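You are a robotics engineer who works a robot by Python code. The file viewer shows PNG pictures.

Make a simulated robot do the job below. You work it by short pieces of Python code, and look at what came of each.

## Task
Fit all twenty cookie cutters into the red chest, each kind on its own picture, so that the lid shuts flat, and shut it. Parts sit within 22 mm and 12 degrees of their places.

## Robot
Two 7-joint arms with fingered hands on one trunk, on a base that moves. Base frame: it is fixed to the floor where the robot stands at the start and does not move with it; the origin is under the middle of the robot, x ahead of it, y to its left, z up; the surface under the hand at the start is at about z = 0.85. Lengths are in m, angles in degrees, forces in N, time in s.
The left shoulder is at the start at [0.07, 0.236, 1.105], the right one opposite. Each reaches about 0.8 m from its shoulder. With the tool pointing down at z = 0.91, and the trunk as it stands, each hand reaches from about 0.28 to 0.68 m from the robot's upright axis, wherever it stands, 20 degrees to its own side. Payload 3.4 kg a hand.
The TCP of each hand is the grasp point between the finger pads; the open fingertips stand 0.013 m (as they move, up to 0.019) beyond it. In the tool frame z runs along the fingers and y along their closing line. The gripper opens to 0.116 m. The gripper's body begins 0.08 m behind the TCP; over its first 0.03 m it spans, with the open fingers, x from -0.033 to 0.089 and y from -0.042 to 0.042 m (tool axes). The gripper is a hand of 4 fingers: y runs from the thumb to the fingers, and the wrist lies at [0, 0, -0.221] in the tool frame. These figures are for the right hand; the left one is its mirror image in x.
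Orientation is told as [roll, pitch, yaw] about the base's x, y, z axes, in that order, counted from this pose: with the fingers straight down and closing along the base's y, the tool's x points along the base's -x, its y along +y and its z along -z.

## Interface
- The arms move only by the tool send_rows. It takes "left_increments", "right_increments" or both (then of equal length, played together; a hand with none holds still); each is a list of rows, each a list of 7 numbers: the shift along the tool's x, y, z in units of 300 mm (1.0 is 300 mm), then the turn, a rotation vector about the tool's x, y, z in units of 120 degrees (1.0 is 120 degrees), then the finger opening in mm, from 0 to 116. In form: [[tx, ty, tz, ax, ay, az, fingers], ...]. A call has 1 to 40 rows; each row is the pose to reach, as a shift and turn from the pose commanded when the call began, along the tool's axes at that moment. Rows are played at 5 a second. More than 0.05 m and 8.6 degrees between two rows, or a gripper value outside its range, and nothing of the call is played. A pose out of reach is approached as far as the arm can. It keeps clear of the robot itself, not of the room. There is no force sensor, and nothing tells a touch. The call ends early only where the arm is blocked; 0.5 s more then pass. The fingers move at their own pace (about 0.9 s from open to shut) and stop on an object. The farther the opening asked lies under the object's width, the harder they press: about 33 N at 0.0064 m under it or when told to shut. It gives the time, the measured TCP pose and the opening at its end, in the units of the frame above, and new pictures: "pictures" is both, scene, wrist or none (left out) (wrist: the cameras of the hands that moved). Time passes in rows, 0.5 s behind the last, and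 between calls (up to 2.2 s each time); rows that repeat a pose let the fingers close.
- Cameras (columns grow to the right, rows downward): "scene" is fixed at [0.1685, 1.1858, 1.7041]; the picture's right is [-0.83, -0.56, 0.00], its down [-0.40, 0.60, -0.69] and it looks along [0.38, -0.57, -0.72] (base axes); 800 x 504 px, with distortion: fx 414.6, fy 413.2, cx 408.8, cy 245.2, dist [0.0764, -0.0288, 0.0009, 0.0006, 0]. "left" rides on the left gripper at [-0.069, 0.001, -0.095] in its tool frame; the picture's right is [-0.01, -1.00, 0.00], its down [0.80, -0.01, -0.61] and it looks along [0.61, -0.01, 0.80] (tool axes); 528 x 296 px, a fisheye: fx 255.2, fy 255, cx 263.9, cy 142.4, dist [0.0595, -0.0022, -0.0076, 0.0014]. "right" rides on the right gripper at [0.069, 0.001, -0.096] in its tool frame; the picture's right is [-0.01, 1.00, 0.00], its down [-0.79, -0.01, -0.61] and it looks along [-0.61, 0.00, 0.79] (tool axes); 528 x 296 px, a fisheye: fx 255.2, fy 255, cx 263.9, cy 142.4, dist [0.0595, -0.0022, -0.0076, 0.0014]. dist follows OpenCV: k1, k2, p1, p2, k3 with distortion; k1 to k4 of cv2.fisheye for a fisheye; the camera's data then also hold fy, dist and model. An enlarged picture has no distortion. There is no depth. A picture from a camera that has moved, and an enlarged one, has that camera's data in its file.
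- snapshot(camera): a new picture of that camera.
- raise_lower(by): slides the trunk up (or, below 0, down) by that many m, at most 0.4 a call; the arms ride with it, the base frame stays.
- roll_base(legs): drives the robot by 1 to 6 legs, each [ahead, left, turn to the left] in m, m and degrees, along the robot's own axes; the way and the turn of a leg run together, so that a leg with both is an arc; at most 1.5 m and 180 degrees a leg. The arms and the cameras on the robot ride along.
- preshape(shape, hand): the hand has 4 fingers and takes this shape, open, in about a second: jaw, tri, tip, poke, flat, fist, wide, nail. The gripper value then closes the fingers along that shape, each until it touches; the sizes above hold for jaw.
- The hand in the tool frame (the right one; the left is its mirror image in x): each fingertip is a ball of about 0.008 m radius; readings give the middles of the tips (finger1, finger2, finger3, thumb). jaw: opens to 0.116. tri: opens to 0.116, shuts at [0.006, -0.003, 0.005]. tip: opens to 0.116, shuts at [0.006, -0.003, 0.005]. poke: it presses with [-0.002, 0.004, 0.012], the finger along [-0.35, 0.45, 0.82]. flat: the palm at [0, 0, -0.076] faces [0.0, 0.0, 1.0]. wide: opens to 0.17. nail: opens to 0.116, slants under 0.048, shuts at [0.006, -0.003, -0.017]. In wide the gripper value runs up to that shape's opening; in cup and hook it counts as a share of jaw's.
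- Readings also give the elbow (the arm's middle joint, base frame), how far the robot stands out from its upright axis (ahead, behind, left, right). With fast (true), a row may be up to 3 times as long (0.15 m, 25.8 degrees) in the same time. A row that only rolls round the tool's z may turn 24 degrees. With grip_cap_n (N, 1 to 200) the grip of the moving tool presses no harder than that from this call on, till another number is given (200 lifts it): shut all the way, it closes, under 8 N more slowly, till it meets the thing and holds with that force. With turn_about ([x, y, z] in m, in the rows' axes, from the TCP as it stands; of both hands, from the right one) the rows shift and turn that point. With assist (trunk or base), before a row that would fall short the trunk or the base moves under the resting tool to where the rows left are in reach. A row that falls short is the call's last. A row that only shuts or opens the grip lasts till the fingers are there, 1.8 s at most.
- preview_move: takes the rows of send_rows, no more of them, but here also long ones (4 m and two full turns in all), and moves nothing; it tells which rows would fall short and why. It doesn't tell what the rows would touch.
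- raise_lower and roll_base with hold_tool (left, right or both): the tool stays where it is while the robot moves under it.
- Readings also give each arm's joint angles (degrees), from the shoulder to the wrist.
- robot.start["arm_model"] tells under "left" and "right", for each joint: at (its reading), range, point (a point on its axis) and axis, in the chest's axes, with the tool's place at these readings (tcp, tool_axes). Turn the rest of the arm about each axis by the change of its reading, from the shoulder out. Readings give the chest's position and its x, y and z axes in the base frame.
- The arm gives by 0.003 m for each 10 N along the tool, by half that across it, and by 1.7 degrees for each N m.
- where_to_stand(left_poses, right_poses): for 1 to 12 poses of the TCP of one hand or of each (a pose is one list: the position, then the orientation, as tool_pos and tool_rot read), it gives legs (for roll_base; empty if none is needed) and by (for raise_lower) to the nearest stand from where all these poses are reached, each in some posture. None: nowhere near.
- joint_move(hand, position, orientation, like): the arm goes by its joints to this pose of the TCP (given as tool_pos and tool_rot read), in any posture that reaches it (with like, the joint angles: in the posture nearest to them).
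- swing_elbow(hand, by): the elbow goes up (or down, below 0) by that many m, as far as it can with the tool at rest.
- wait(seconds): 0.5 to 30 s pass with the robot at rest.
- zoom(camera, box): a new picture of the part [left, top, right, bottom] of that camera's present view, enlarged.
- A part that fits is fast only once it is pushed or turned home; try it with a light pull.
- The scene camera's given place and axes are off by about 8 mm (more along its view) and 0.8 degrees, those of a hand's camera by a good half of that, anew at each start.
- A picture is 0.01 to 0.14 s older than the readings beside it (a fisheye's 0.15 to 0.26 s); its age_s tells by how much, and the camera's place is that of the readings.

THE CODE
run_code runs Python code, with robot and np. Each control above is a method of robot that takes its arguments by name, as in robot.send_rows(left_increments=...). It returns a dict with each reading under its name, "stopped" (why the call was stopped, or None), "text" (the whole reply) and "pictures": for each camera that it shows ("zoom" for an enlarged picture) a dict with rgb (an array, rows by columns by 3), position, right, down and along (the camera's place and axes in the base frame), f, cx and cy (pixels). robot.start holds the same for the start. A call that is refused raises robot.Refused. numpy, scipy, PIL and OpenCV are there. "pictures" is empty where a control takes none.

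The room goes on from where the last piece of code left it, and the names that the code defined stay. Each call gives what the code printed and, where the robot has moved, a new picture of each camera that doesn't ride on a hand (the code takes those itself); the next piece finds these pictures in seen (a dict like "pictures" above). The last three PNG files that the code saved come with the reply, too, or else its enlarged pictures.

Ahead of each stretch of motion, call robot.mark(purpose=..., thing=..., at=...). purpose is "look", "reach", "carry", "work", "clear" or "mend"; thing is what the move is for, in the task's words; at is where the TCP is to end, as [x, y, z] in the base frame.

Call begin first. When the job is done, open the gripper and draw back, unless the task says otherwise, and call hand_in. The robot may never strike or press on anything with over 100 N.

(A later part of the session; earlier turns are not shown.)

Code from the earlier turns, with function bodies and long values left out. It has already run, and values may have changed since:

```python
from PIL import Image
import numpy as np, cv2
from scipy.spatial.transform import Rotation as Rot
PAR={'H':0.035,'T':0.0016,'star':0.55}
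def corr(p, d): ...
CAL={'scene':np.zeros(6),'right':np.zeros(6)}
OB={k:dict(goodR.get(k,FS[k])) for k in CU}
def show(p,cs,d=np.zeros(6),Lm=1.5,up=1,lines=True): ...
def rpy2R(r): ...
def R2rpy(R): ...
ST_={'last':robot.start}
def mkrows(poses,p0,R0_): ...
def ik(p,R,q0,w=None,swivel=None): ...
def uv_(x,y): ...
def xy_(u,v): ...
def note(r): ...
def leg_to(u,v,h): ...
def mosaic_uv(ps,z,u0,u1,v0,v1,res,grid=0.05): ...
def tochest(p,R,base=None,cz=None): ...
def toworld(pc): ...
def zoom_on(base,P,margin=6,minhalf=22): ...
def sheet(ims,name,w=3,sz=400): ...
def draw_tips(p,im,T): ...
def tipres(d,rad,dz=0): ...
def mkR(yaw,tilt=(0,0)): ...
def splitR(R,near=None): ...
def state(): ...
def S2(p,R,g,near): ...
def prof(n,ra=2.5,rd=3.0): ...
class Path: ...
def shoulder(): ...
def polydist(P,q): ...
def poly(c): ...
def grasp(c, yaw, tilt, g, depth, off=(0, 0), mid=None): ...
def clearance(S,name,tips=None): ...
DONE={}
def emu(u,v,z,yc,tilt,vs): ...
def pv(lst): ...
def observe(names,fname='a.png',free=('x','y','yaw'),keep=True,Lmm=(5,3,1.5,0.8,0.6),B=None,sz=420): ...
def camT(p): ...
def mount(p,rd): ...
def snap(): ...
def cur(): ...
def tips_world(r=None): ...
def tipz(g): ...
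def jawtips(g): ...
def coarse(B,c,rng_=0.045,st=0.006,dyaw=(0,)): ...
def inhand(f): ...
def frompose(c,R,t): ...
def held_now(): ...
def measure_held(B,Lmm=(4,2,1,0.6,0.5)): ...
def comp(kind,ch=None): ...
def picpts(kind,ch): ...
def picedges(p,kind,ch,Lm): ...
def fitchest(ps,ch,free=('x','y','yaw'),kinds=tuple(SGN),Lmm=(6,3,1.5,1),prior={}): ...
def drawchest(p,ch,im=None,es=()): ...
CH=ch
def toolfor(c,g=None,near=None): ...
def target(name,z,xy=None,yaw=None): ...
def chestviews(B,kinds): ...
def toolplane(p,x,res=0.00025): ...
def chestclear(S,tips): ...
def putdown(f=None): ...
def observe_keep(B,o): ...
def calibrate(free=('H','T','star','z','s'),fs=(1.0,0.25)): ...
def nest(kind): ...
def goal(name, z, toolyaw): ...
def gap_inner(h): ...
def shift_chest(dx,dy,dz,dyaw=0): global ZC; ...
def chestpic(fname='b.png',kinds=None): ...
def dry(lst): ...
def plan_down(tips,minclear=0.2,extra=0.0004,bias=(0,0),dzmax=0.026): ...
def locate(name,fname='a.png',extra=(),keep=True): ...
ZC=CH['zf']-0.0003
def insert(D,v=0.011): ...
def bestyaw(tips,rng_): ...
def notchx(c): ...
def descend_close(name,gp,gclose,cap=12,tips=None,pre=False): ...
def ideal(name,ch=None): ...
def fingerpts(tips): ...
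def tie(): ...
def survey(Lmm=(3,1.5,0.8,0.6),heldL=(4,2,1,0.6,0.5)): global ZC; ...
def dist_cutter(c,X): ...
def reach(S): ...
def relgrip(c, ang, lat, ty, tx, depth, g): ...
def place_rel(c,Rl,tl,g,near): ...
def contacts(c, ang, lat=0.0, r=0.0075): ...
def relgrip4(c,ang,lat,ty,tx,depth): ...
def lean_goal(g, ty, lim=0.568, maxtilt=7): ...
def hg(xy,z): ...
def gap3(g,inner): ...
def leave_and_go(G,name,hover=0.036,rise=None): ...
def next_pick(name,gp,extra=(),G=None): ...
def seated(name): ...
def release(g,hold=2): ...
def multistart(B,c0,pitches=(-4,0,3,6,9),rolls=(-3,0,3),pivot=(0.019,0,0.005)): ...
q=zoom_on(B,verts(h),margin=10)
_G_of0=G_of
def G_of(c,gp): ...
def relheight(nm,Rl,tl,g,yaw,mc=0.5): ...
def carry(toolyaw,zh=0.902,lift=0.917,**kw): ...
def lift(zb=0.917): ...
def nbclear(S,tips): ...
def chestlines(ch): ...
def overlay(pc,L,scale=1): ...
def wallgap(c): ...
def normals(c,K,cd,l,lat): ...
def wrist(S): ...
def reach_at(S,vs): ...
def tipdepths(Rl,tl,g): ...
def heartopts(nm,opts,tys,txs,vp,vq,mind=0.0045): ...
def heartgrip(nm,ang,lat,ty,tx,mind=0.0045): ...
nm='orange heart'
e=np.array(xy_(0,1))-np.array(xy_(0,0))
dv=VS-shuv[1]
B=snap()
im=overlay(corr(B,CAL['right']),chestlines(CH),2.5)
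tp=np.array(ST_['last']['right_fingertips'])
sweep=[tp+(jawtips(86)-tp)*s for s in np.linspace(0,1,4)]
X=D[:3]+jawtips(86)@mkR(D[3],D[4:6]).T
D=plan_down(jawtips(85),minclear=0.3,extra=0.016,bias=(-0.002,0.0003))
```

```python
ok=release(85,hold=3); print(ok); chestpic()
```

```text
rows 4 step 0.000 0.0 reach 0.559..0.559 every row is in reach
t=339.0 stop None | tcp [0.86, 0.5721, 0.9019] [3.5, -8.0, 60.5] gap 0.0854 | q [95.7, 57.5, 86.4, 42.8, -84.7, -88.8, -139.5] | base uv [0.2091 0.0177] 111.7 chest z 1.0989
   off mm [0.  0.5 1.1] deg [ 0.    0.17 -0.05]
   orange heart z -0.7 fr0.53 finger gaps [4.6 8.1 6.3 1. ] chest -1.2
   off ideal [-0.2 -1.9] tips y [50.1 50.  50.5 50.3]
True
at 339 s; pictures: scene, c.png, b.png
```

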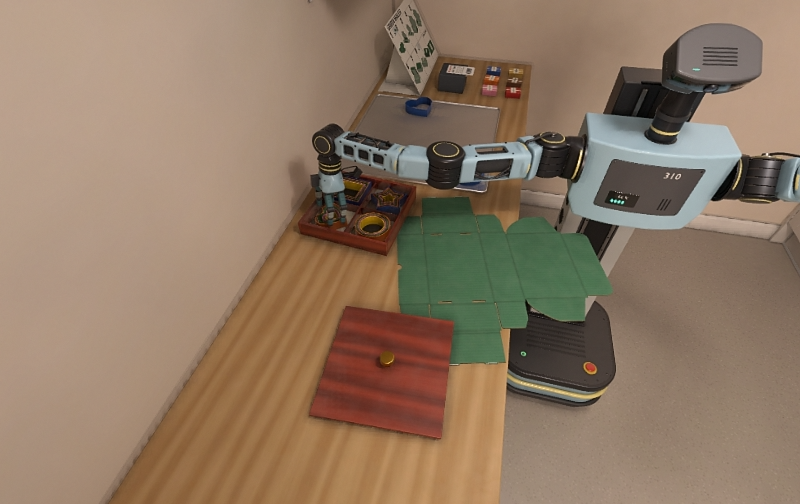

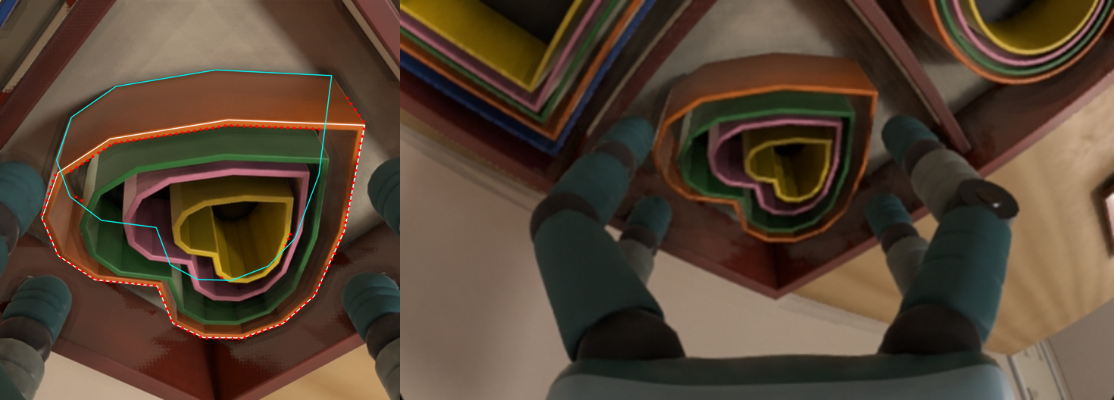

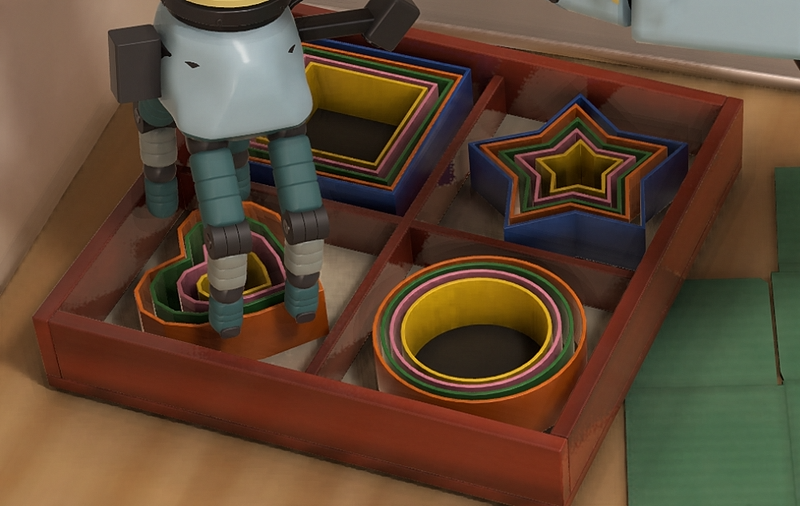

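```python
shuv=np.array(uv_(*shoulder()[:2])); SH0=shoulder().copy(); print(shuv)
nm='blue heart'
for ang,lat,ty,tx in [(137,0.004,0,4),(137,0.004,2,4),(137,0.004,2,3),(135,0.003,1,3),(140,0.006,1,3),(133,0.002,1,3)]:
    Rl,tl,w,dep=heartgrip(nm,ang,lat,ty,tx,mind=0.005); G=place_rel(OB[nm],Rl,tl,w+13,0); d,S=relheight(nm,Rl,tl,w+7,CH['yaw'])
    K,cd,l=contacts(OB[nm],ang,lat)
    print(ang,lat,ty,tx,'w',w,(tipdepths(Rl,tl,w)*1e3).round(1),'rel %.1f'%(d*1e3),(K*1e3).round(1).tolist(),normals(OB[nm],K,cd,l,lat).round(0))
    print('    pick',[(v,np.round(reach_at(G,v),3).tolist()) for v in(-0.14,-0.16,-0.18)],'place',[(v,np.round(reach_at(S,v),3).tolist()) for v in(0.12,0.14,0.16)])
```

```text
[0.4451 0.0894]
137 0.004 0 4 w 97.0 [12.8 12.8  5.   5. ] rel 21.5 [[-65.0, 46.0], [-66.0, 45.5]] [ 29.   3. -38. -10.]
    pick [(-0.14, [0.567, -139.429]), (-0.16, [0.555, -141.597]), (-0.18, [0.543, -143.546])] place [(0.12, [0.564, -135.791]), (0.14, [0.561, -138.909]), (0.16, [0.558, -141.83])]
137 0.004 2 4 w 97.0 [14.1 12.8  5.   6.3] rel 21.5 [[-65.0, 46.0], [-66.0, 45.5]] [ 29.   3. -38. -10.]
    pick [(-0.14, [0.56, -141.917]), (-0.16, [0.548, -144.116]), (-0.18, [0.537, -146.094])] place [(0.12, [0.557, -138.346]), (0.14, [0.554, -141.444]), (0.16, [0.551, -144.343])]
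137 0.004 2 3 w 97.0 [12.2 10.9  5.   6.3] rel 21.5 [[-65.0, 46.0], [-66.0, 45.5]] [ 29.   3. -38. -10.]
    pick [(-0.14, [0.563, -141.52]), (-0.16, [0.55, -143.761]), (-0.18, [0.539, -145.785])] place [(0.12, [0.559, -138.032]), (0.14, [0.556, -141.088]), (0.16, [0.554, -143.943])]
135 0.003 1 3 w 97.5 [11.6 10.9  5.   5.7] rel 21.5 [[-65.0, 45.5], [-66.5, 46.0]] [ 27.   5. -40.  -8.]
    pick [(-0.14, [0.567, -137.944]), (-0.16, [0.555, -140.166]), (-0.18, [0.543, -142.171])] place [(0.12, [0.564, -134.415]), (0.14, [0.56, -137.483]), (0.16, [0.558, -140.353])]
140 0.006 1 3 w 97.5 [11.6 10.9  5.   5.7] rel 21.5 [[-64.5, 47.0], [-65.5, 46.0]] [ 32.  -0. -35. -13.]
    pick [(-0.14, [0.564, -143.969]), (-0.16, [0.552, -146.201]), (-0.18, [0.54, -148.215])] place [(0.12, [0.561, -140.457]), (0.14, [0.558, -143.519]), (0.16, [0.555, -146.382])]
133 0.002 1 3 w 98.0 [11.6 10.9  5.   5.7] rel 21.5 [[-65.0, 45.0], [-67.0, 46.0]] [ 25.   7. -42.  -6.]
    pick [(-0.14, [0.568, -135.606]), (-0.16, [0.556, -137.825]), (-0.18, [0.544, -139.827])] place [(0.12, [0.565, -132.072]), (0.14, [0.561, -135.142]), (0.16, [0.559, -138.014])]
at 339 s; pictures: none, as the robot has not moved
```

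```python
Rl,tl,w,dep=heartgrip(nm,137,0.004,1.5,3,mind=0.005); print(w,dep,tipdepths(Rl,tl,w))
GP=dict(rel=(Rl,tl),g=w+14,near=18,depth=dep+0.004); G=G_of(OB[nm],GP); clearance(G,nm)
VS=-0.16; dv=VS-shuv[1]; Hv=G.copy(); Hv[:2]-=dv*e; Hv[2]=0.935
print(Hv,reach(Hv),uv_(*Hv[:2]))
robot.mark(purpose='reach',thing='blue heart cookie cutter',at=G[:3].tolist())
P=Path().z(0.945,v=0.02,rd=1.5); P.to(Hv,lap=1); P.go()
chestpic()
note(robot.roll_base(legs=[[float(dv),0.0,0.0]]))
f=locate(nm); G=G_of(f,GP); print(state(),G,reach(G))
```

```text
97.0 0.008427613489466874 [0.0119 0.0109 0.005  0.006 ]
 own [6.1, 6.4, 4.9, 6.3] other (337.3, 'blue circle') depth [12.2 11.2  4.6  5.6]
[  0.923    0.0868   0.935   18.4753  -2.37    -2.3734 111.    ] 0.5550601950740176 [ 0.8915 -0.2544]
rows 17 step 0.041 3.7 reach 0.512..0.561 every row is in reach
t=342.9 stop None | tcp [0.9197, 0.0864, 0.9356] [-2.8, -1.9, 18.5] gap 0.1108 | q [96.7, 104.2, 65.8, 47.0, -76.5, -98.3, -146.2] | base uv [0.2091 0.0177] 111.7 chest z 1.1002
   off mm [-3.3 -0.4  0.6] deg [-0.02  0.32 -0.32]
t=345.4 stop None | tcp [1.0112, -0.1433, 0.9335] [-3.0, -1.9, 18.6] gap 0.1108 | q [96.8, 104.1, 65.8, 47.2, -76.5, -98.2, -146.3] | base uv [ 0.2097 -0.2343] 111.8 chest z 1.1003
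  blue heart     d= -0.5   1.1   0.5 yaw  -0.0 n 273 fr0.58 rms0.04
[  1.0123  -0.1443   0.9339  18.5457  -2.1596  -2.6929 111.    ] [  1.0132  -0.1444   0.8803  18.4744  -2.3701  -2.3733 111.    ] 0.548043608773746
at 345 s; pictures: scene, b.png, a.png
```

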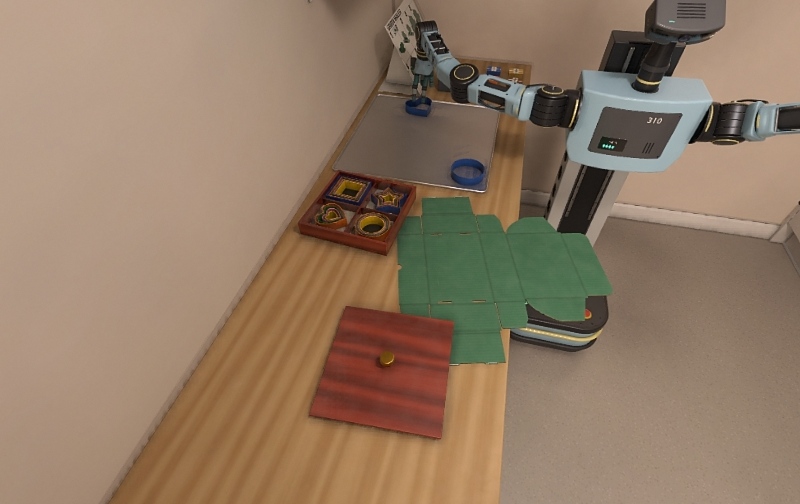

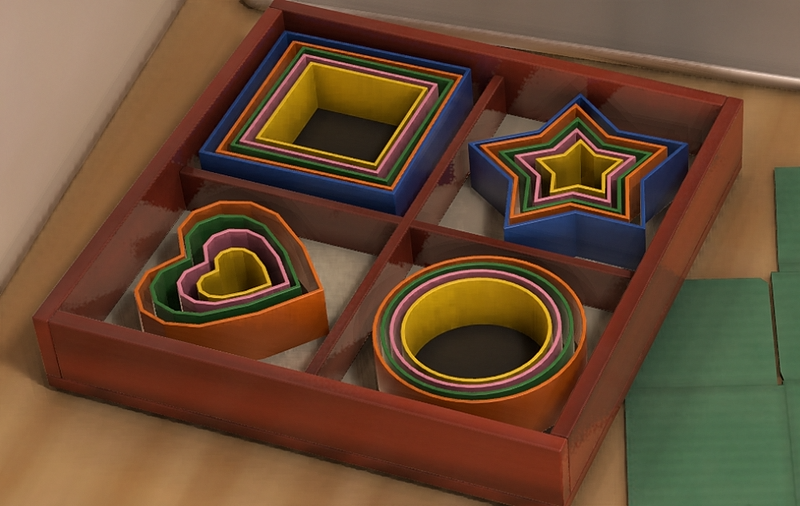

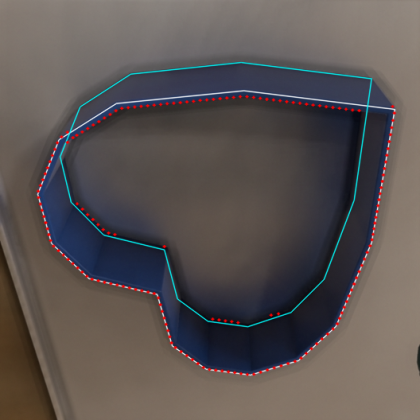

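```python
h=descend_close(nm,GP,86,cap=11); print(h); print(dist_cutter(h,tips_world()))
shuv=np.array(uv_(*shoulder()[:2])); SH0=shoulder().copy(); print(shuv)
Hp=toolfor(goal(nm,0.921,63),near=63); Dp=toolfor(goal(nm,ZC+0.021,63),near=63)
for v in (0.10,0.12,0.14,0.16): print(v,np.round(reach_at(Hp,v),3),np.round(reach_at(Dp,v),3))
```

```text
own [6.1, 6.4, 4.9, 6.3] other (336.3, 'blue circle') depth [12.2 11.2  4.6  5.6]
rows 9 step 0.011 0.1 reach 0.548..0.549 every row is in reach
t=348.4 stop None | tcp [1.0155, -0.1435, 0.8811] [-3.1, -1.3, 18.6] gap 0.092 | q [105.0, 103.4, 67.4, 47.1, -82.4, -90.2, -146.4] | base uv [ 0.2097 -0.2343] 111.8 chest z 1.1003
   off mm [2.3 0.9 0.8] deg [ 0.09 -0.15  0.15]
  tips [[0.0196, 0.0559, 0.0049], [-0.0183, 0.055, 0.0055], [-0.0196, -0.0534, 0.0058], [0.0191, -0.0523, 0.0041]]
  held shift mm [0.6 0.9 0.3] yaw 0.3 tilt -0.4 0.5 n213 fr0.50 rms0.04
  in hand [-3.0282 11.3685 25.3145]
{'kind': 'heart', 'col': 'blue', 'x': 1.014566459520364, 'y': -0.13299286349619804, 'z': 0.8543725373048732, 'yaw': -28.245092282841362, 's': 0.05665365233643247, 'n': 213, 'rms': 0.041988323760152144, 'frac': 0.5011764705882353, 'rx': -0.4121994324309792, 'ry': 0.483580511033494}
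[-0.7274 -1.4679 -1.4036 -2.3091]
[ 0.4484 -0.1615]
0.1 [   0.563 -134.697] [   0.56  -135.739]
0.12 [   0.559 -137.939] [   0.556 -138.989]
0.14 [   0.556 -140.99 ] [   0.553 -142.046]
0.16 [   0.554 -143.841] [   0.55  -144.901]
at 348 s; pictures: scene, a.png
```

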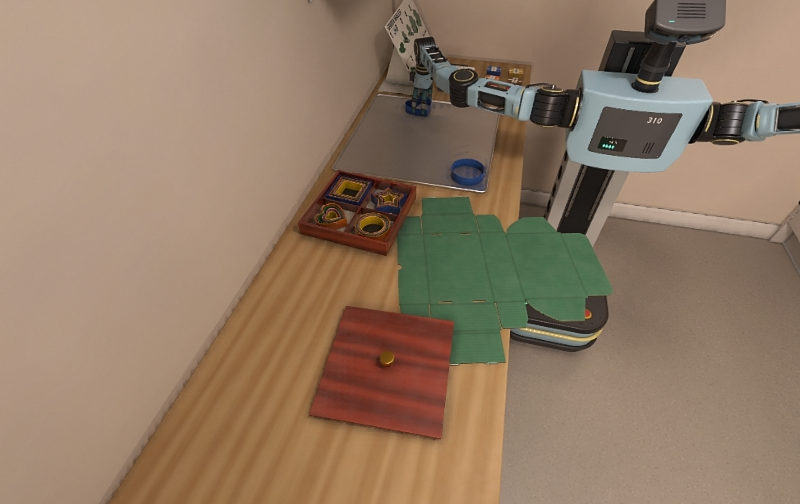

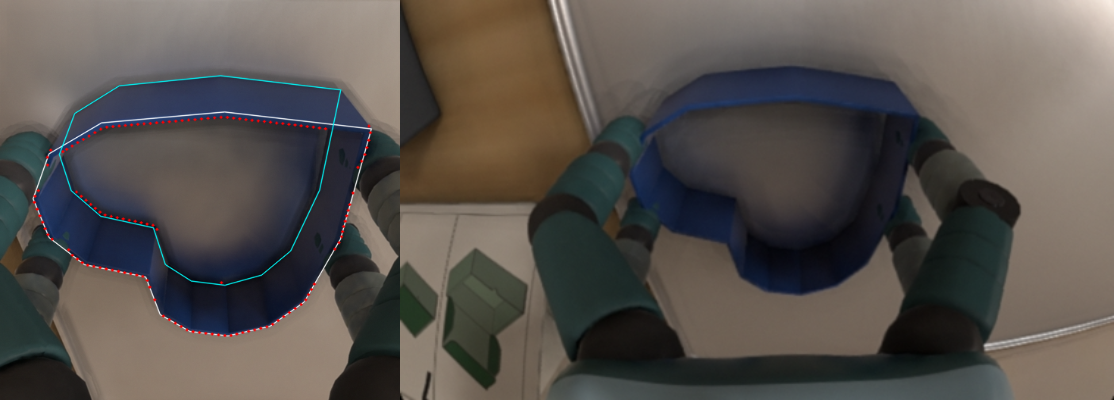

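```python
VS=0.14; dv=VS-shuv[1]; Hv=Hp.copy(); Hv[:2]-=dv*e; print(Hv,reach(Hv))
robot.mark(purpose='carry',thing='blue heart cookie cutter',at=Dp[:3].tolist())
S=state(); P=Path().z(S[2]+0.045,v=0.02,rd=1.5); P.to(Hv,lap=1); P.go()
B=snap(); h,p=measure_held(B); print(ST_['last']['right_fingertips'],dist_cutter(h,tips_world()))
Image.fromarray(np.hstack([cv2.resize(show(p,[h],CAL['right'],Lm=0.6),(400,400)),cv2.resize(B['rgb'],(714,400))])).save('c.png')
assert h['frac']>0.3 and abs(h['rx'])<3 and abs(h['ry'])<3 and h['z']>0.915
note(robot.roll_base(legs=[[float(dv),-0.0025,0.0]]))
print(uv_(*shoulder()[:2])); sv=(dict(CH),ZC,{k:dict(OB[k]) for k in DONE})
h=survey(Lmm=(8,5,3,1.5,0.8,0.6))
B=snap(); im=overlay(corr(B,CAL['right']),chestlines(CH),2.5); Image.fromarray(np.clip(im.astype(float)*1.4,0,255).astype(np.uint8)).save('b.png')
```

```text
[ 0.97    0.2866  0.9467 62.8648  0.4695 -3.441  86.    ] 0.5562791566659531
rows 16 step 0.040 4.1 reach 0.512..0.556 every row is in reach
t=352.2 stop None | tcp [0.9691, 0.287, 0.948] [-3.0, -2.1, 62.7] gap 0.0917 | q [101.4, 58.8, 75.6, 44.4, -90.7, -93.8, -144.7] | base uv [ 0.2097 -0.2343] 111.8 chest z 1.0992
   off mm [-0.9  0.4  1.3] deg [-0.22  0.02 -0.19]
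  held shift mm [ 0.2  0.1 -0. ] yaw -0.2 tilt 0.0 -0.2 n211 fr0.50 rms0.07
[[0.0187, 0.055, 0.0054], [-0.0183, 0.055, 0.0055], [-0.0196, -0.0534, 0.0058], [0.0195, -0.0513, 0.0038]] [-1.6548 -1.3923 -1.4794 -3.0083]
t=354.9 stop None | tcp [0.8606, 0.5674, 0.9488] [-2.9, -2.1, 62.6] gap 0.0919 | q [101.4, 58.7, 75.7, 44.4, -90.7, -93.7, -144.8] | base uv [0.2087 0.0726] 111.5 chest z 1.0997
[0.4485 0.1409]
  held shift mm [0.2 0.1 0. ] yaw 0.3 tilt 0.1 -0.2 n204 fr0.48 rms0.09
  inner orange heart moved [-0.4  2.5 -0.7] yaw -0.0 n182 fr0.50 rms0.07 off ideal [-0.6  0.6] 
  held off ideal [ 1.2 -4.3] yaw -0.3 above floor 60.8 gap to inner 2.5 ZC 0.8605
at 355 s; pictures: scene, c.png, a.png, b.png
```

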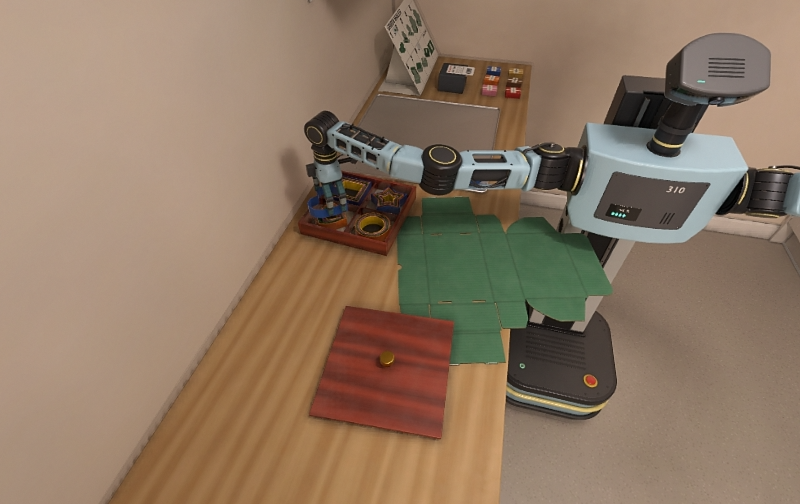

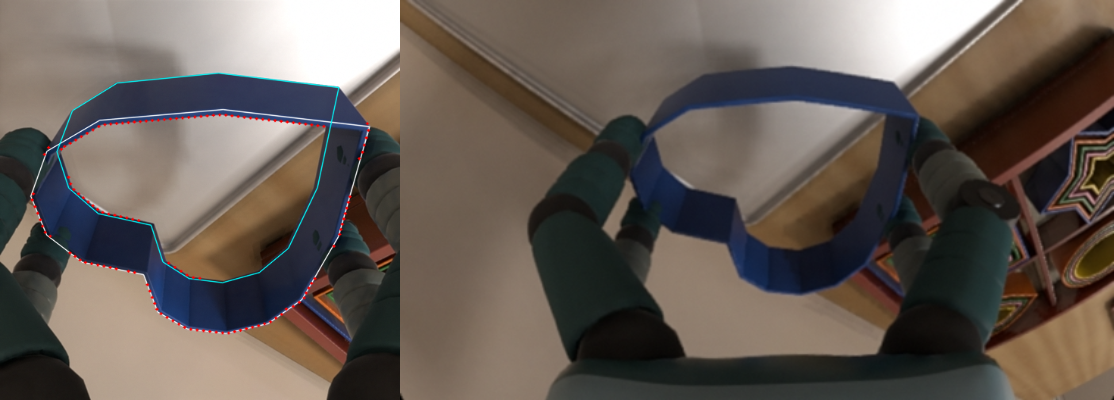

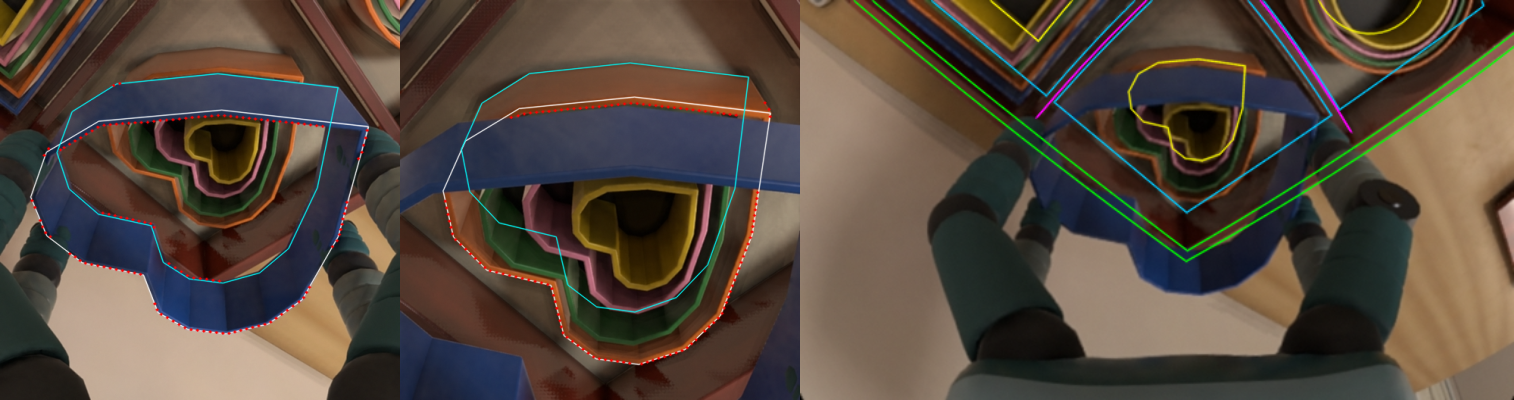

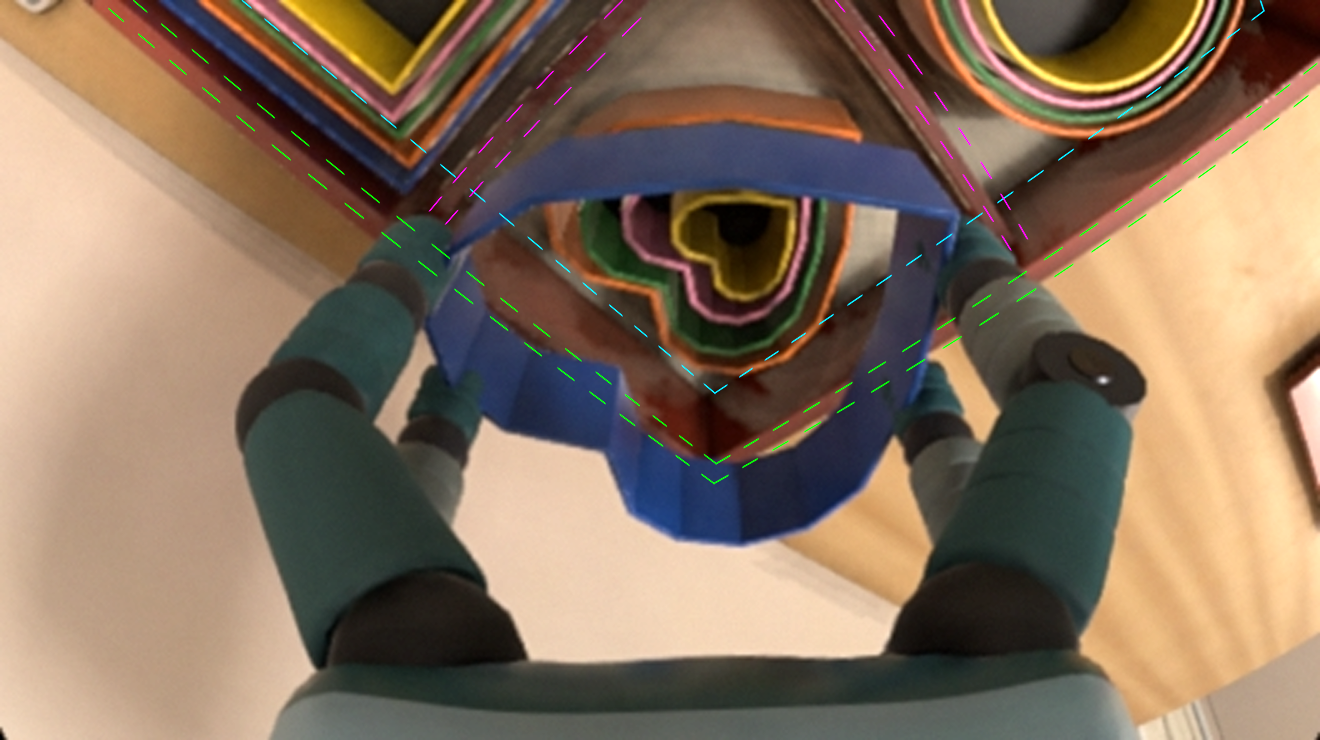

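```python
a=np.radians(CH['yaw']); CH['x']+=0.0022*np.sin(a); CH['y']-=0.0022*np.cos(a)
tp=np.array(ST_['last']['right_fingertips'])
sweep=[tp+(jawtips(104)-tp)*s for s in np.linspace(0,1,4)]
for dz in (0.016,0.018,0.020,0.021,0.022,0.023):
    g=goal(nm,ZC+dz,state()[3]); D=toolfor(g)
    print(dz,round(min(chestclear(D,t) for t in sweep),1),min(nbclear(D,t) for t in sweep),wallgap(g),round(gap_inner(g),1),round(reach(D),3))
X=D[:3]+jawtips(104)@mkR(D[3],D[4:6]).T
print((Rot.from_euler('z',-CH['yaw'],degrees=True).apply(X-np.r_[comp('heart'),ZC])*1e3).round(1))
# rim height check from this picture: fit of the inner rim corner
B=snap(); Bc=corr(B,CAL['right']); q=zoom_on(B,chestlines(CH)[1][0][5:35],margin=20); Image.fromarray(overlay(corr(q,CAL['right']),chestlines(CH),2)).save('a.png')
```

```text
0.016 -5.5 (4.425772710859036, 'orange heart') [8.7 4.3 8.8 4.2] 3.9 0.553
0.018 -3.5 (5.135938522343794, 'orange heart') [8.7 4.3 8.8 4.2] 3.9 0.553
0.02 -1.5 (6.10550733820072, 'orange heart') [8.7 4.3 8.8 4.2] 3.9 0.553
0.021 -0.5 (6.6714951125322175, 'orange heart') [8.7 4.3 8.8 4.2] 3.9 0.553
0.022 0.5 (7.283528588236823, 'orange heart') [8.7 4.3 8.8 4.2] 3.9 0.554
0.023 1.5 (7.936131682319452, 'orange heart') [8.7 4.3 8.8 4.2] 3.9 0.554
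[[-51.7  17.   40.2]
 [-25.7  44.7  41.5]
 [ 60.8 -36.8  47.3]
 [ 34.8 -64.5  46. ]]
Traceback (most recent call last):
  File "code151", line 10, in <module>
    B=snap(); Bc=corr(B,CAL['right']); q=zoom_on(B,chestlines(CH)[1][0][5:35],margin=20); Image.fromarray(overlay(corr(q,CAL['right']),chestlines(CH),2)).save('a.png')
                                                                                                                  ~~~~^^^^^^^^^^^^^^^^
TypeError: 'NoneType' object is not subscriptable
at 355 s; pictures: none, as the robot has not moved
```

```python
D=plan_down(jawtips(104),minclear=0.0,extra=0.020); insert(D); h=survey(); print(wallgap(h)); chestpic()
```

```text
release 21.0 mm above floor, finger clearance 0.0, gap to inner 3.9 move [ -0.5   2.3 -39.8   0.3  -0.1   0.2]
rows 5 step 0.020 0.3 reach 0.553..0.555 every row is in reach
t=356.1 stop None | tcp [0.8606, 0.5674, 0.9071] [-2.9, -2.1, 63.0] gap 0.0918 | q [95.0, 58.1, 83.9, 46.4, -90.4, -89.5, -145.9] | base uv [0.2088 0.0727] 111.5 chest z 1.0997
   off mm [ 0.2 -1.4 -0.1] deg [ 0.19  0.1  -0.14]
  held shift mm [-0.1 -0.1  0.2] yaw 0.0 tilt 0.0 -0.1 n167 fr0.39 rms0.05
  inner orange heart moved [ 0.1 -3.7 -1.5] yaw 0.4 n90 fr0.29 rms0.08 off ideal [-0.7 -3.4] 
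  held off ideal [0.  0.4] yaw 0.3 above floor 23.1 gap to inner 4.1 ZC 0.8590
[8.9 4.7 8.6 3.7]
at 356 s; pictures: scene, a.png, b.png
```

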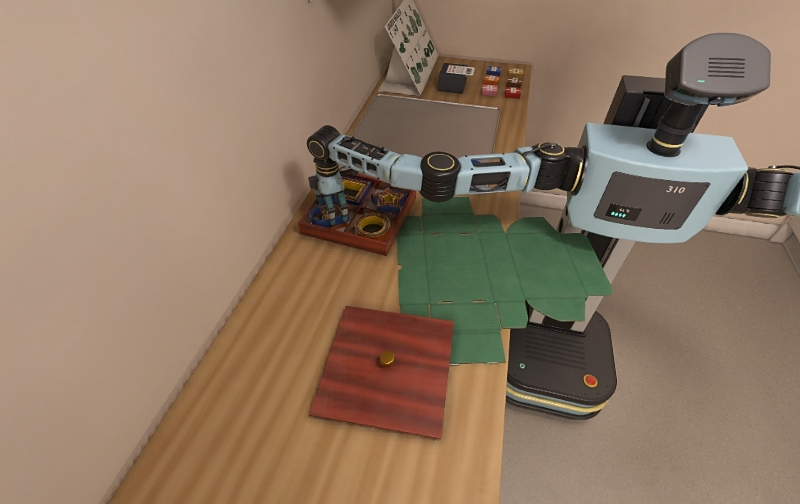

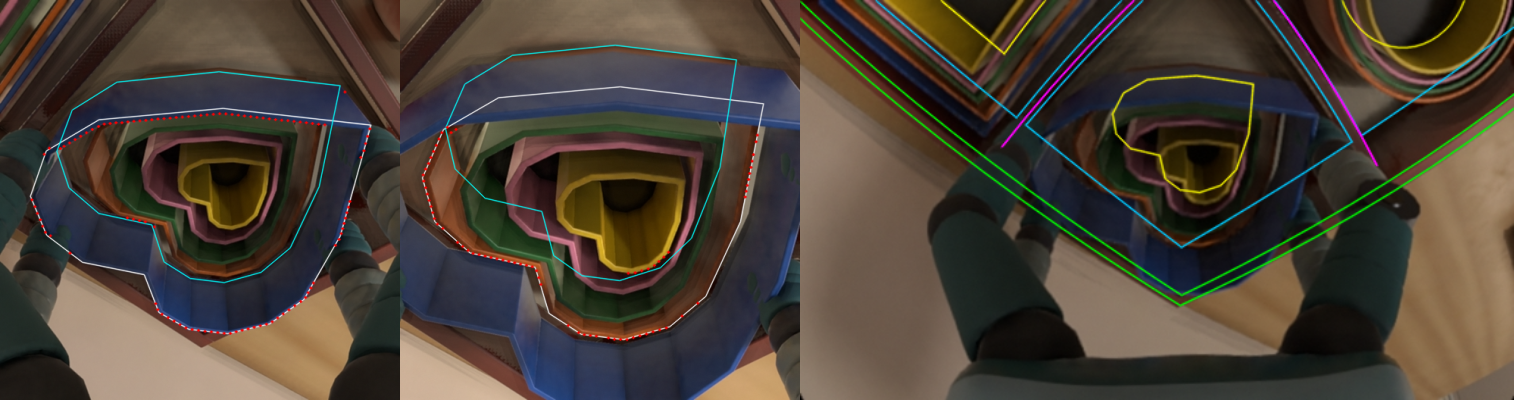

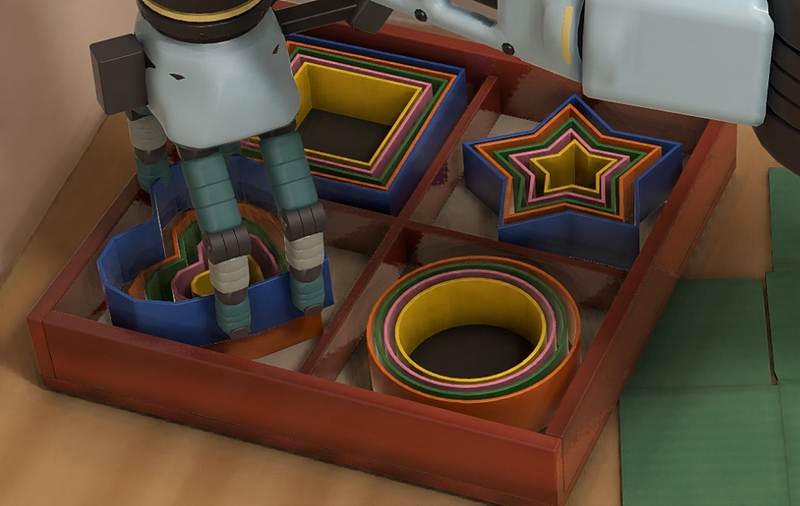

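```python
ok=release(104,hold=3); print(ok); chestpic()
```

```text
rows 4 step 0.000 0.0 reach 0.552..0.552 every row is in reach
t=357.6 stop None | tcp [0.8609, 0.569, 0.9092] [-2.9, -2.1, 63.0] gap 0.1041 | q [95.0, 58.1, 84.0, 46.2, -90.4, -89.5, -145.7] | base uv [0.2087 0.0726] 111.5 chest z 1.0997
   off mm [0.3 3.3 1.5] deg [-0.05  0.03 -0.08]
   blue heart z 2.9 fr0.48 finger gaps [ 6.5  8.5 11.8 10.5] chest 2.4
   off ideal [-1.4 -0.4] tips y [59.9 61.  59.8 60.9]
True
at 358 s; pictures: scene, c.png, b.png
```

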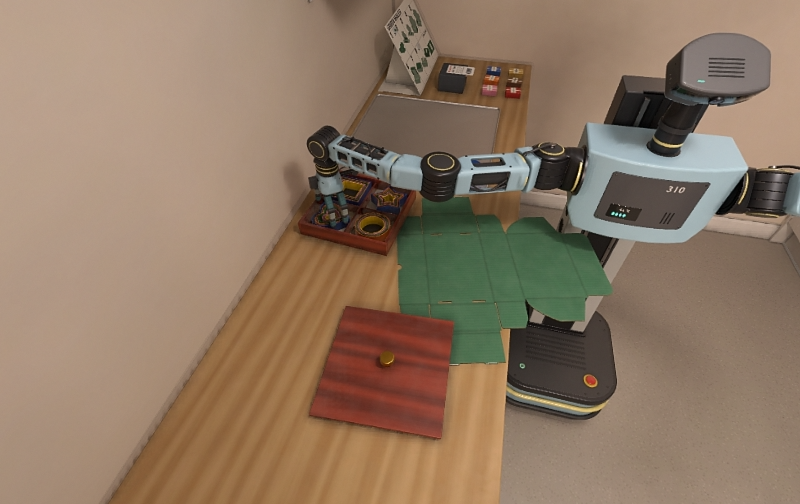

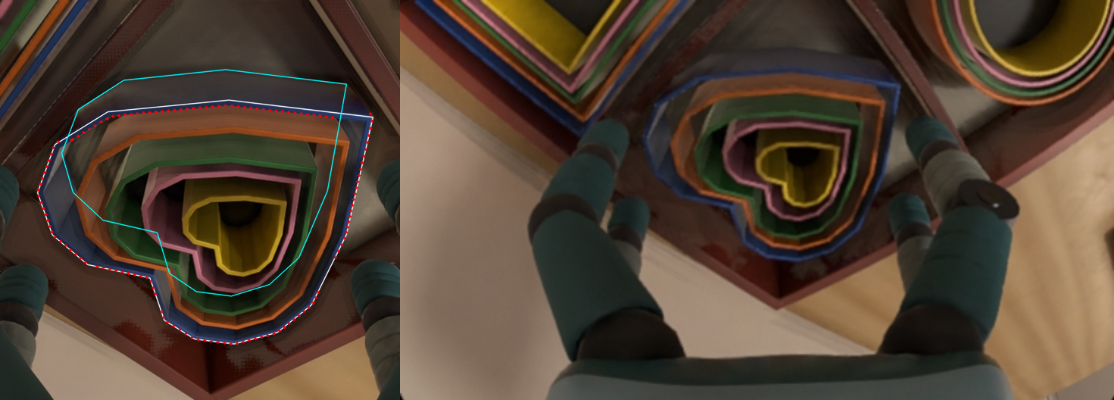

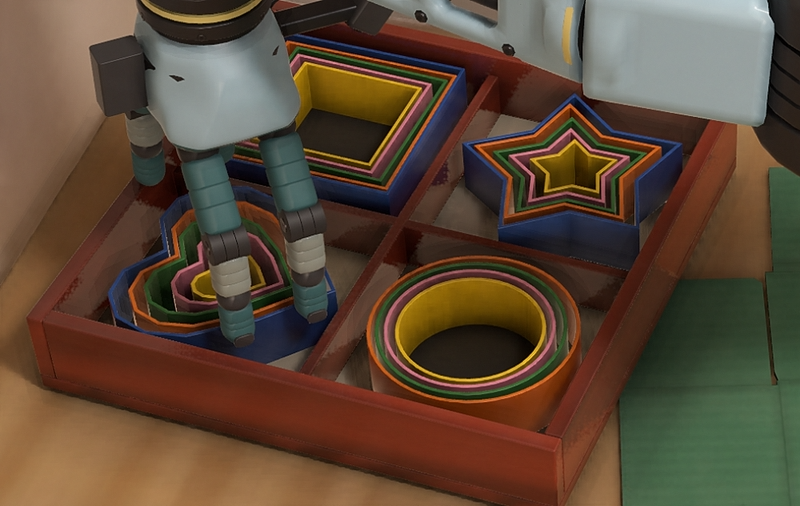

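```python
ZC=0.8607; tie()
def G_of(c,gp):
    if 'rel' in gp: return place_rel(dict(c,rx=0,ry=0,yaw=0 if c['kind']=='circle' else c['yaw']),*gp['rel'],gp['g'],gp['near'])
    return _G_of0(c,gp)
shuv=np.array(uv_(*shoulder()[:2])); SH0=shoulder().copy()
nm='blue circle'; print(OB[nm])
Rl=mkR(-42,np.zeros(2)); tl=np.r_[0,0,PAR['H']-0.006]-Rl@[0,0,0.005]
GP=dict(rel=(Rl,tl),g=116,near=-42,depth=0.006); G=G_of(OB[nm],GP); print(G,reach(G),reach_at(G,shuv[1]))
f=next_pick(nm,GP); print(f)
```

```text
{'kind': 'circle', 'col': 'blue', 'x': 0.6456899767391928, 'y': 0.1355036949249989, 'z': 0.8535785392854376, 'yaw': 2.7403939542656035, 's': 0.05574870702762429, 'n': 296, 'rms': 0.0852724984211932, 'frac': 0.34946871310507677}
[  0.6457   0.1355   0.8822 -42.       0.      -0.     116.    ] 0.3209895114830199 (0.32098951148301985, -141.4668007364686)
 own [4.5, 4.5, 4.5, 4.5] other (999, '') depth [6. 6. 6. 6.]
rows 19 step 0.033 7.1 reach 0.323..0.552 every row is in reach
t=362.4 stop None | tcp [0.6451, 0.1382, 0.9199] [-0.3, 0.2, -41.9] gap 0.1145 | q [98.2, 74.2, 75.2, 123.4, -95.9, -94.5, -134.5] | base uv [0.2087 0.0726] 111.5 chest z 1.0993
   off mm [-0.6  2.7  1.7] deg [ 0.1  -0.09  0.35]
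  blue circle    d=  0.2  -0.1   0.1 yaw   0.0 n 302 fr0.70 rms0.04
{'kind': 'circle', 'col': 'blue', 'x': 0.6459350089054078, 'y': 0.1354343415617586, 'z': 0.8537045374544451, 'yaw': 2.7403939542656035, 's': 0.05574870702762429, 'n': 302, 'rms': 0.03714990114966434, 'frac': 0.6990740740740741}
at 362 s; pictures: scene, b.png, a.png
```

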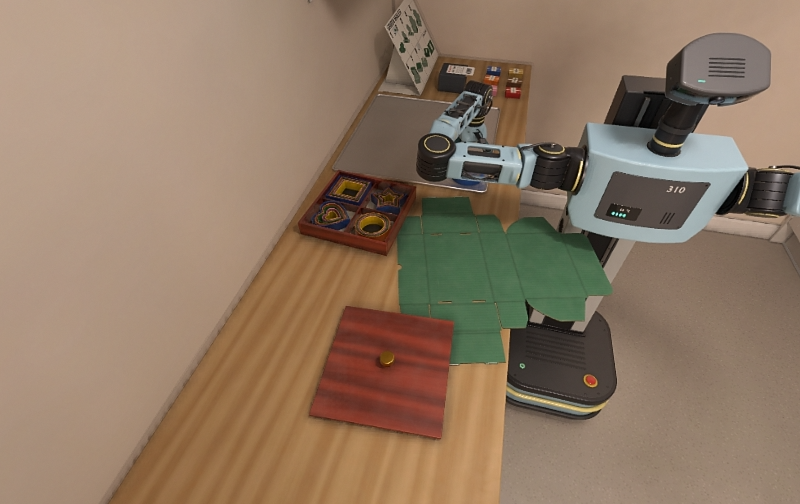

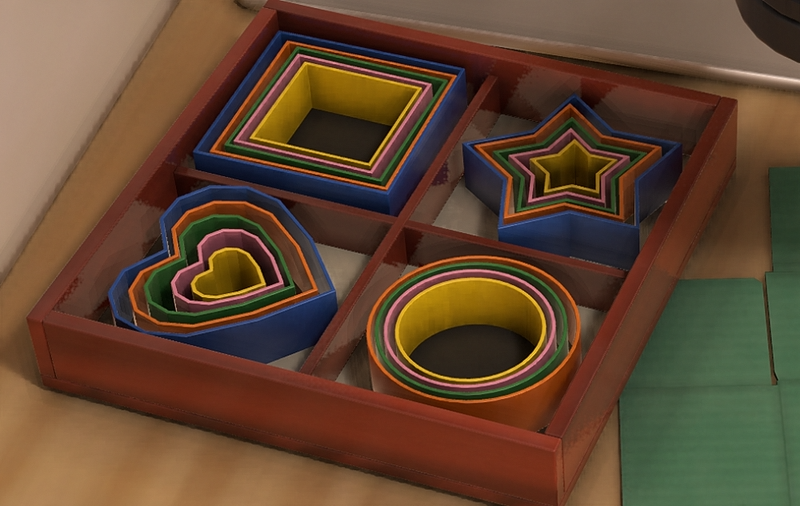

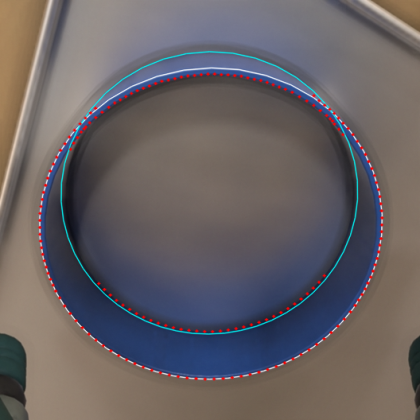

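```python
h=descend_close(nm,GP,95,cap=11); print(h); print(dist_cutter(h,tips_world()))
```

```text
own [4.5, 4.5, 4.5, 4.5] other (999, '') depth [6. 6. 6. 6.]
rows 8 step 0.010 0.1 reach 0.321..0.322 every row is in reach
t=365.0 stop None | tcp [0.6454, 0.1354, 0.8809] [0.2, 0.0, -41.9] gap 0.1001 | q [101.4, 74.6, 79.9, 123.9, -91.8, -87.9, -135.1] | base uv [0.2088 0.0727] 111.5 chest z 1.0993
   off mm [-0.5 -0.  -1.5] deg [ 0.1   0.15 -0.13]
  tips [[0.0195, 0.0602, 0.0043], [-0.0189, 0.0591, 0.0053], [-0.0187, -0.0571, 0.0045], [0.0186, -0.0567, 0.0053]]
  held shift mm [-0.8  0.   0.2] yaw 0.0 tilt 0.1 0.4 n228 fr0.56 rms0.06
  in hand [-0.1961  0.0644 25.8668]
{'kind': 'circle', 'col': 'blue', 'x': 0.6451678419557911, 'y': 0.13544304923315267, 'z': 0.853868195999416, 'yaw': 2.740393954265601, 's': 0.05574870702762429, 'n': 228, 'rms': 0.056168430897599785, 'frac': 0.5601965601965602, 'rx': 0.08447485338746927, 'ry': 0.4213787587040763}
[ 0.0651 -1.3958 -2.965  -3.17  ]
at 365 s; pictures: scene, a.png
```

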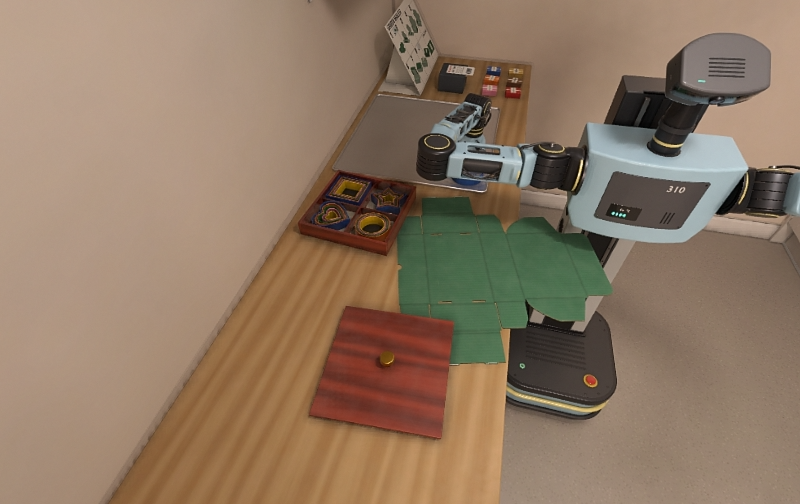

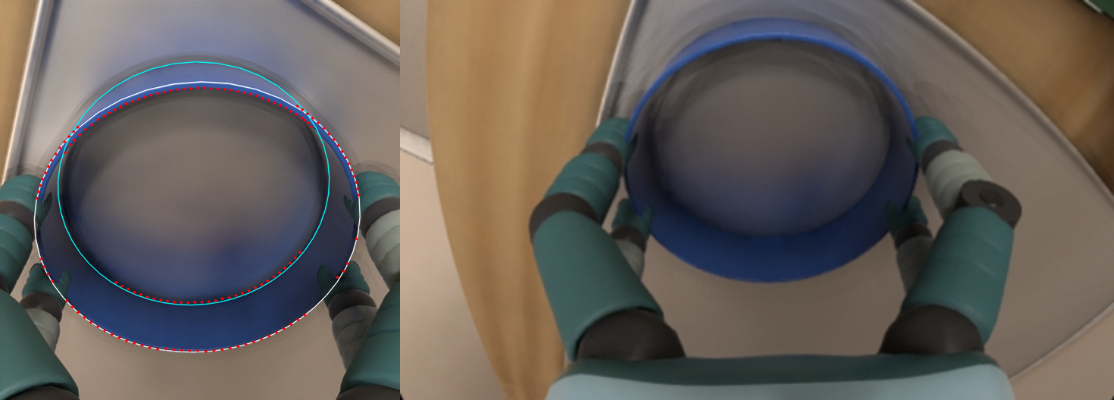

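```python
carry(-29,zh=0.908,lift=0.919); print(ST_['last']['right_fingertips']); h=survey(Lmm=(5,3,1.5,0.8,0.6)); print(wallgap(h))
B=snap(); im=overlay(corr(B,CAL['right']),chestlines(CH),2.5); Image.fromarray(np.clip(im.astype(float)*1.4,0,255).astype(np.uint8)).save('b.png')
```

```text
rows 19 step 0.038 1.2 reach 0.312..0.443 every row is in reach
t=369.3 stop None | tcp [0.7342, 0.5394, 0.9344] [0.4, -0.3, -29.0] gap 0.1 | q [92.8, 29.7, 81.1, 91.7, -92.3, -97.0, -70.9] | base uv [0.2088 0.0727] 111.5 chest z 1.101
   off mm [ 2.8 -0.2  0.5] deg [0.   0.08 0.07]
[[0.0195, 0.0602, 0.0043], [-0.0189, 0.0591, 0.0053], [-0.0187, -0.0571, 0.0045], [0.0186, -0.0567, 0.0053]]
  held shift mm [ 0.5 -0.2 -0.3] yaw 0.0 tilt -0.1 -0.1 n198 fr0.49 rms0.10
  inner orange circle moved [ 1.1 -1.  -0.5] yaw 0.0 n146 fr0.46 rms0.05 off ideal [3.2 1.2] 
  held off ideal [3.8 2.7] yaw None above floor 47.6 gap to inner 1.6 ZC 0.8602
[9.6 6.8 0.9 3.7]
at 369 s; pictures: scene, a.png, b.png
```

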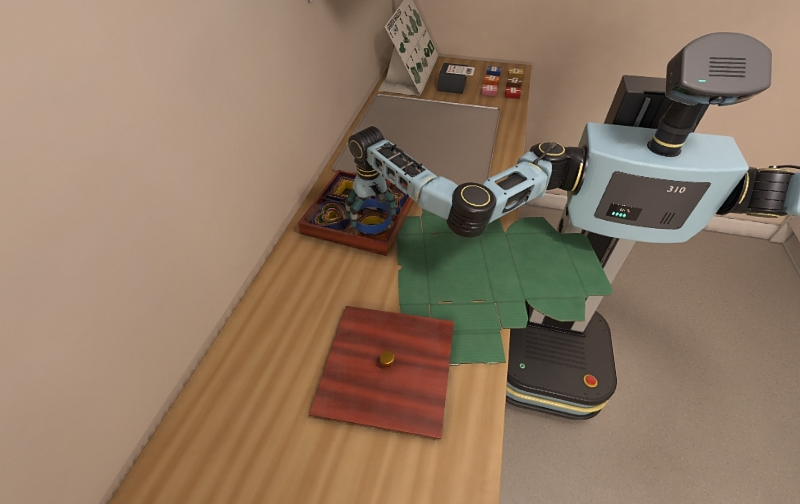

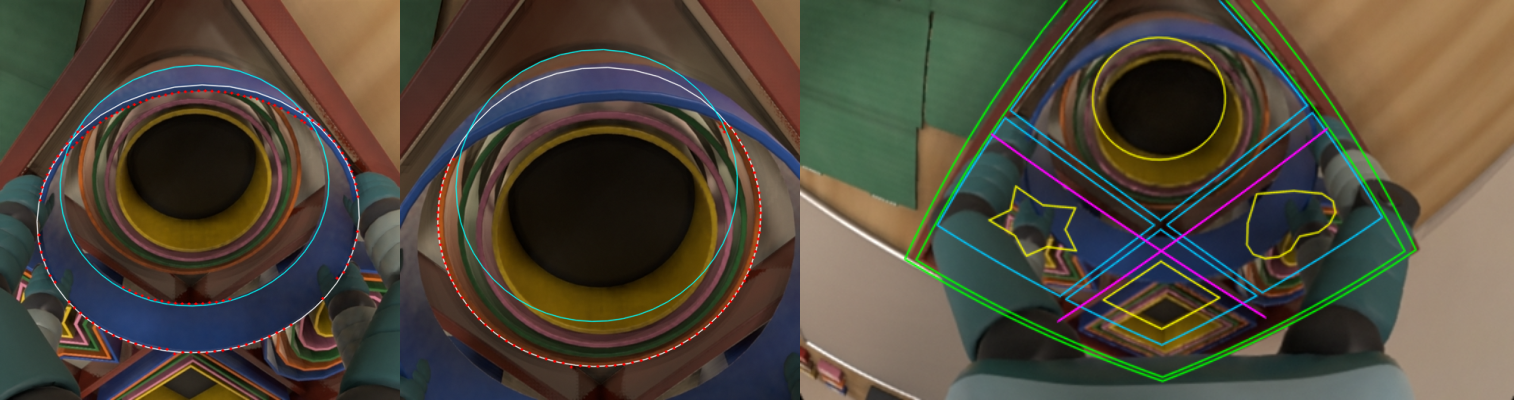

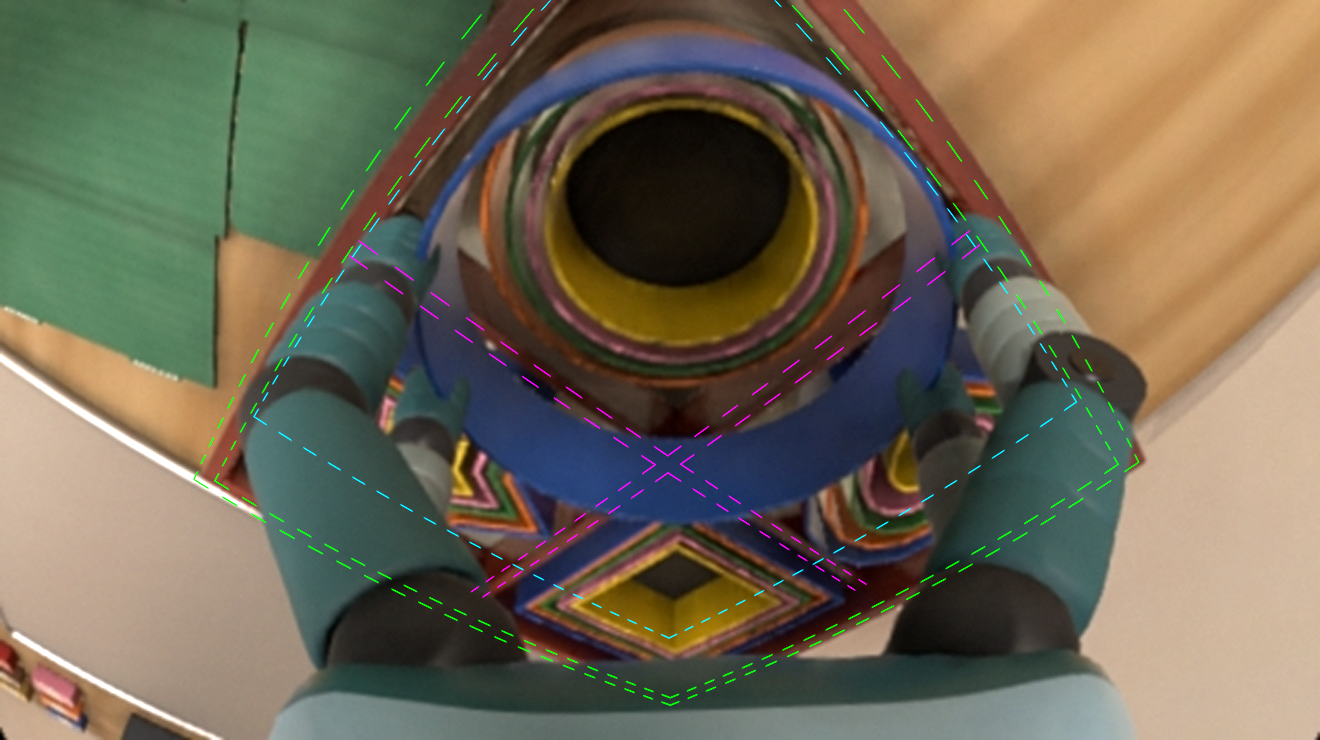

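```python
a=np.radians(CH['yaw']); eu=np.array([np.cos(a),np.sin(a)]); ev=np.array([-np.sin(a),np.cos(a)]); d=0.0023*eu+0.0014*ev; CH['x']+=d[0]; CH['y']+=d[1]
D=plan_down(jawtips(110),minclear=0.0,extra=0.018,bias=(0.0004,-0.0004)); insert(D); h=survey(); print(wallgap(h)); chestpic()
```

```text
release 24.5 mm above floor, finger clearance 0.3, gap to inner 3.0 move [ -1.4  -1.  -23.1  -0.    0.1   0.1]
rows 4 step 0.010 0.1 reach 0.440..0.444 every row is in reach
t=370.7 stop None | tcp [0.732, 0.5382, 0.9117] [0.4, -0.3, -29.0] gap 0.1 | q [90.9, 29.2, 84.6, 93.0, -90.6, -94.5, -71.4] | base uv [0.2088 0.0727] 111.5 chest z 1.101
   off mm [-0.9 -0.7  0.9] deg [ 0.13 -0.11 -0.01]
  held shift mm [-0.3  0.2  0.4] yaw 0.0 tilt 0.1 0.3 n185 fr0.46 rms0.12
  inner orange circle moved [-0.4  1.1  1.9] yaw 0.0 n75 fr0.37 rms0.09 off ideal [-0.2  1.3] 
  held off ideal [ 0.6 -1.2] yaw None above floor 24.6 gap to inner 2.0 ZC 0.8620
[5.5 3.8 4.9 6.6]
at 371 s; pictures: scene, a.png, b.png
```

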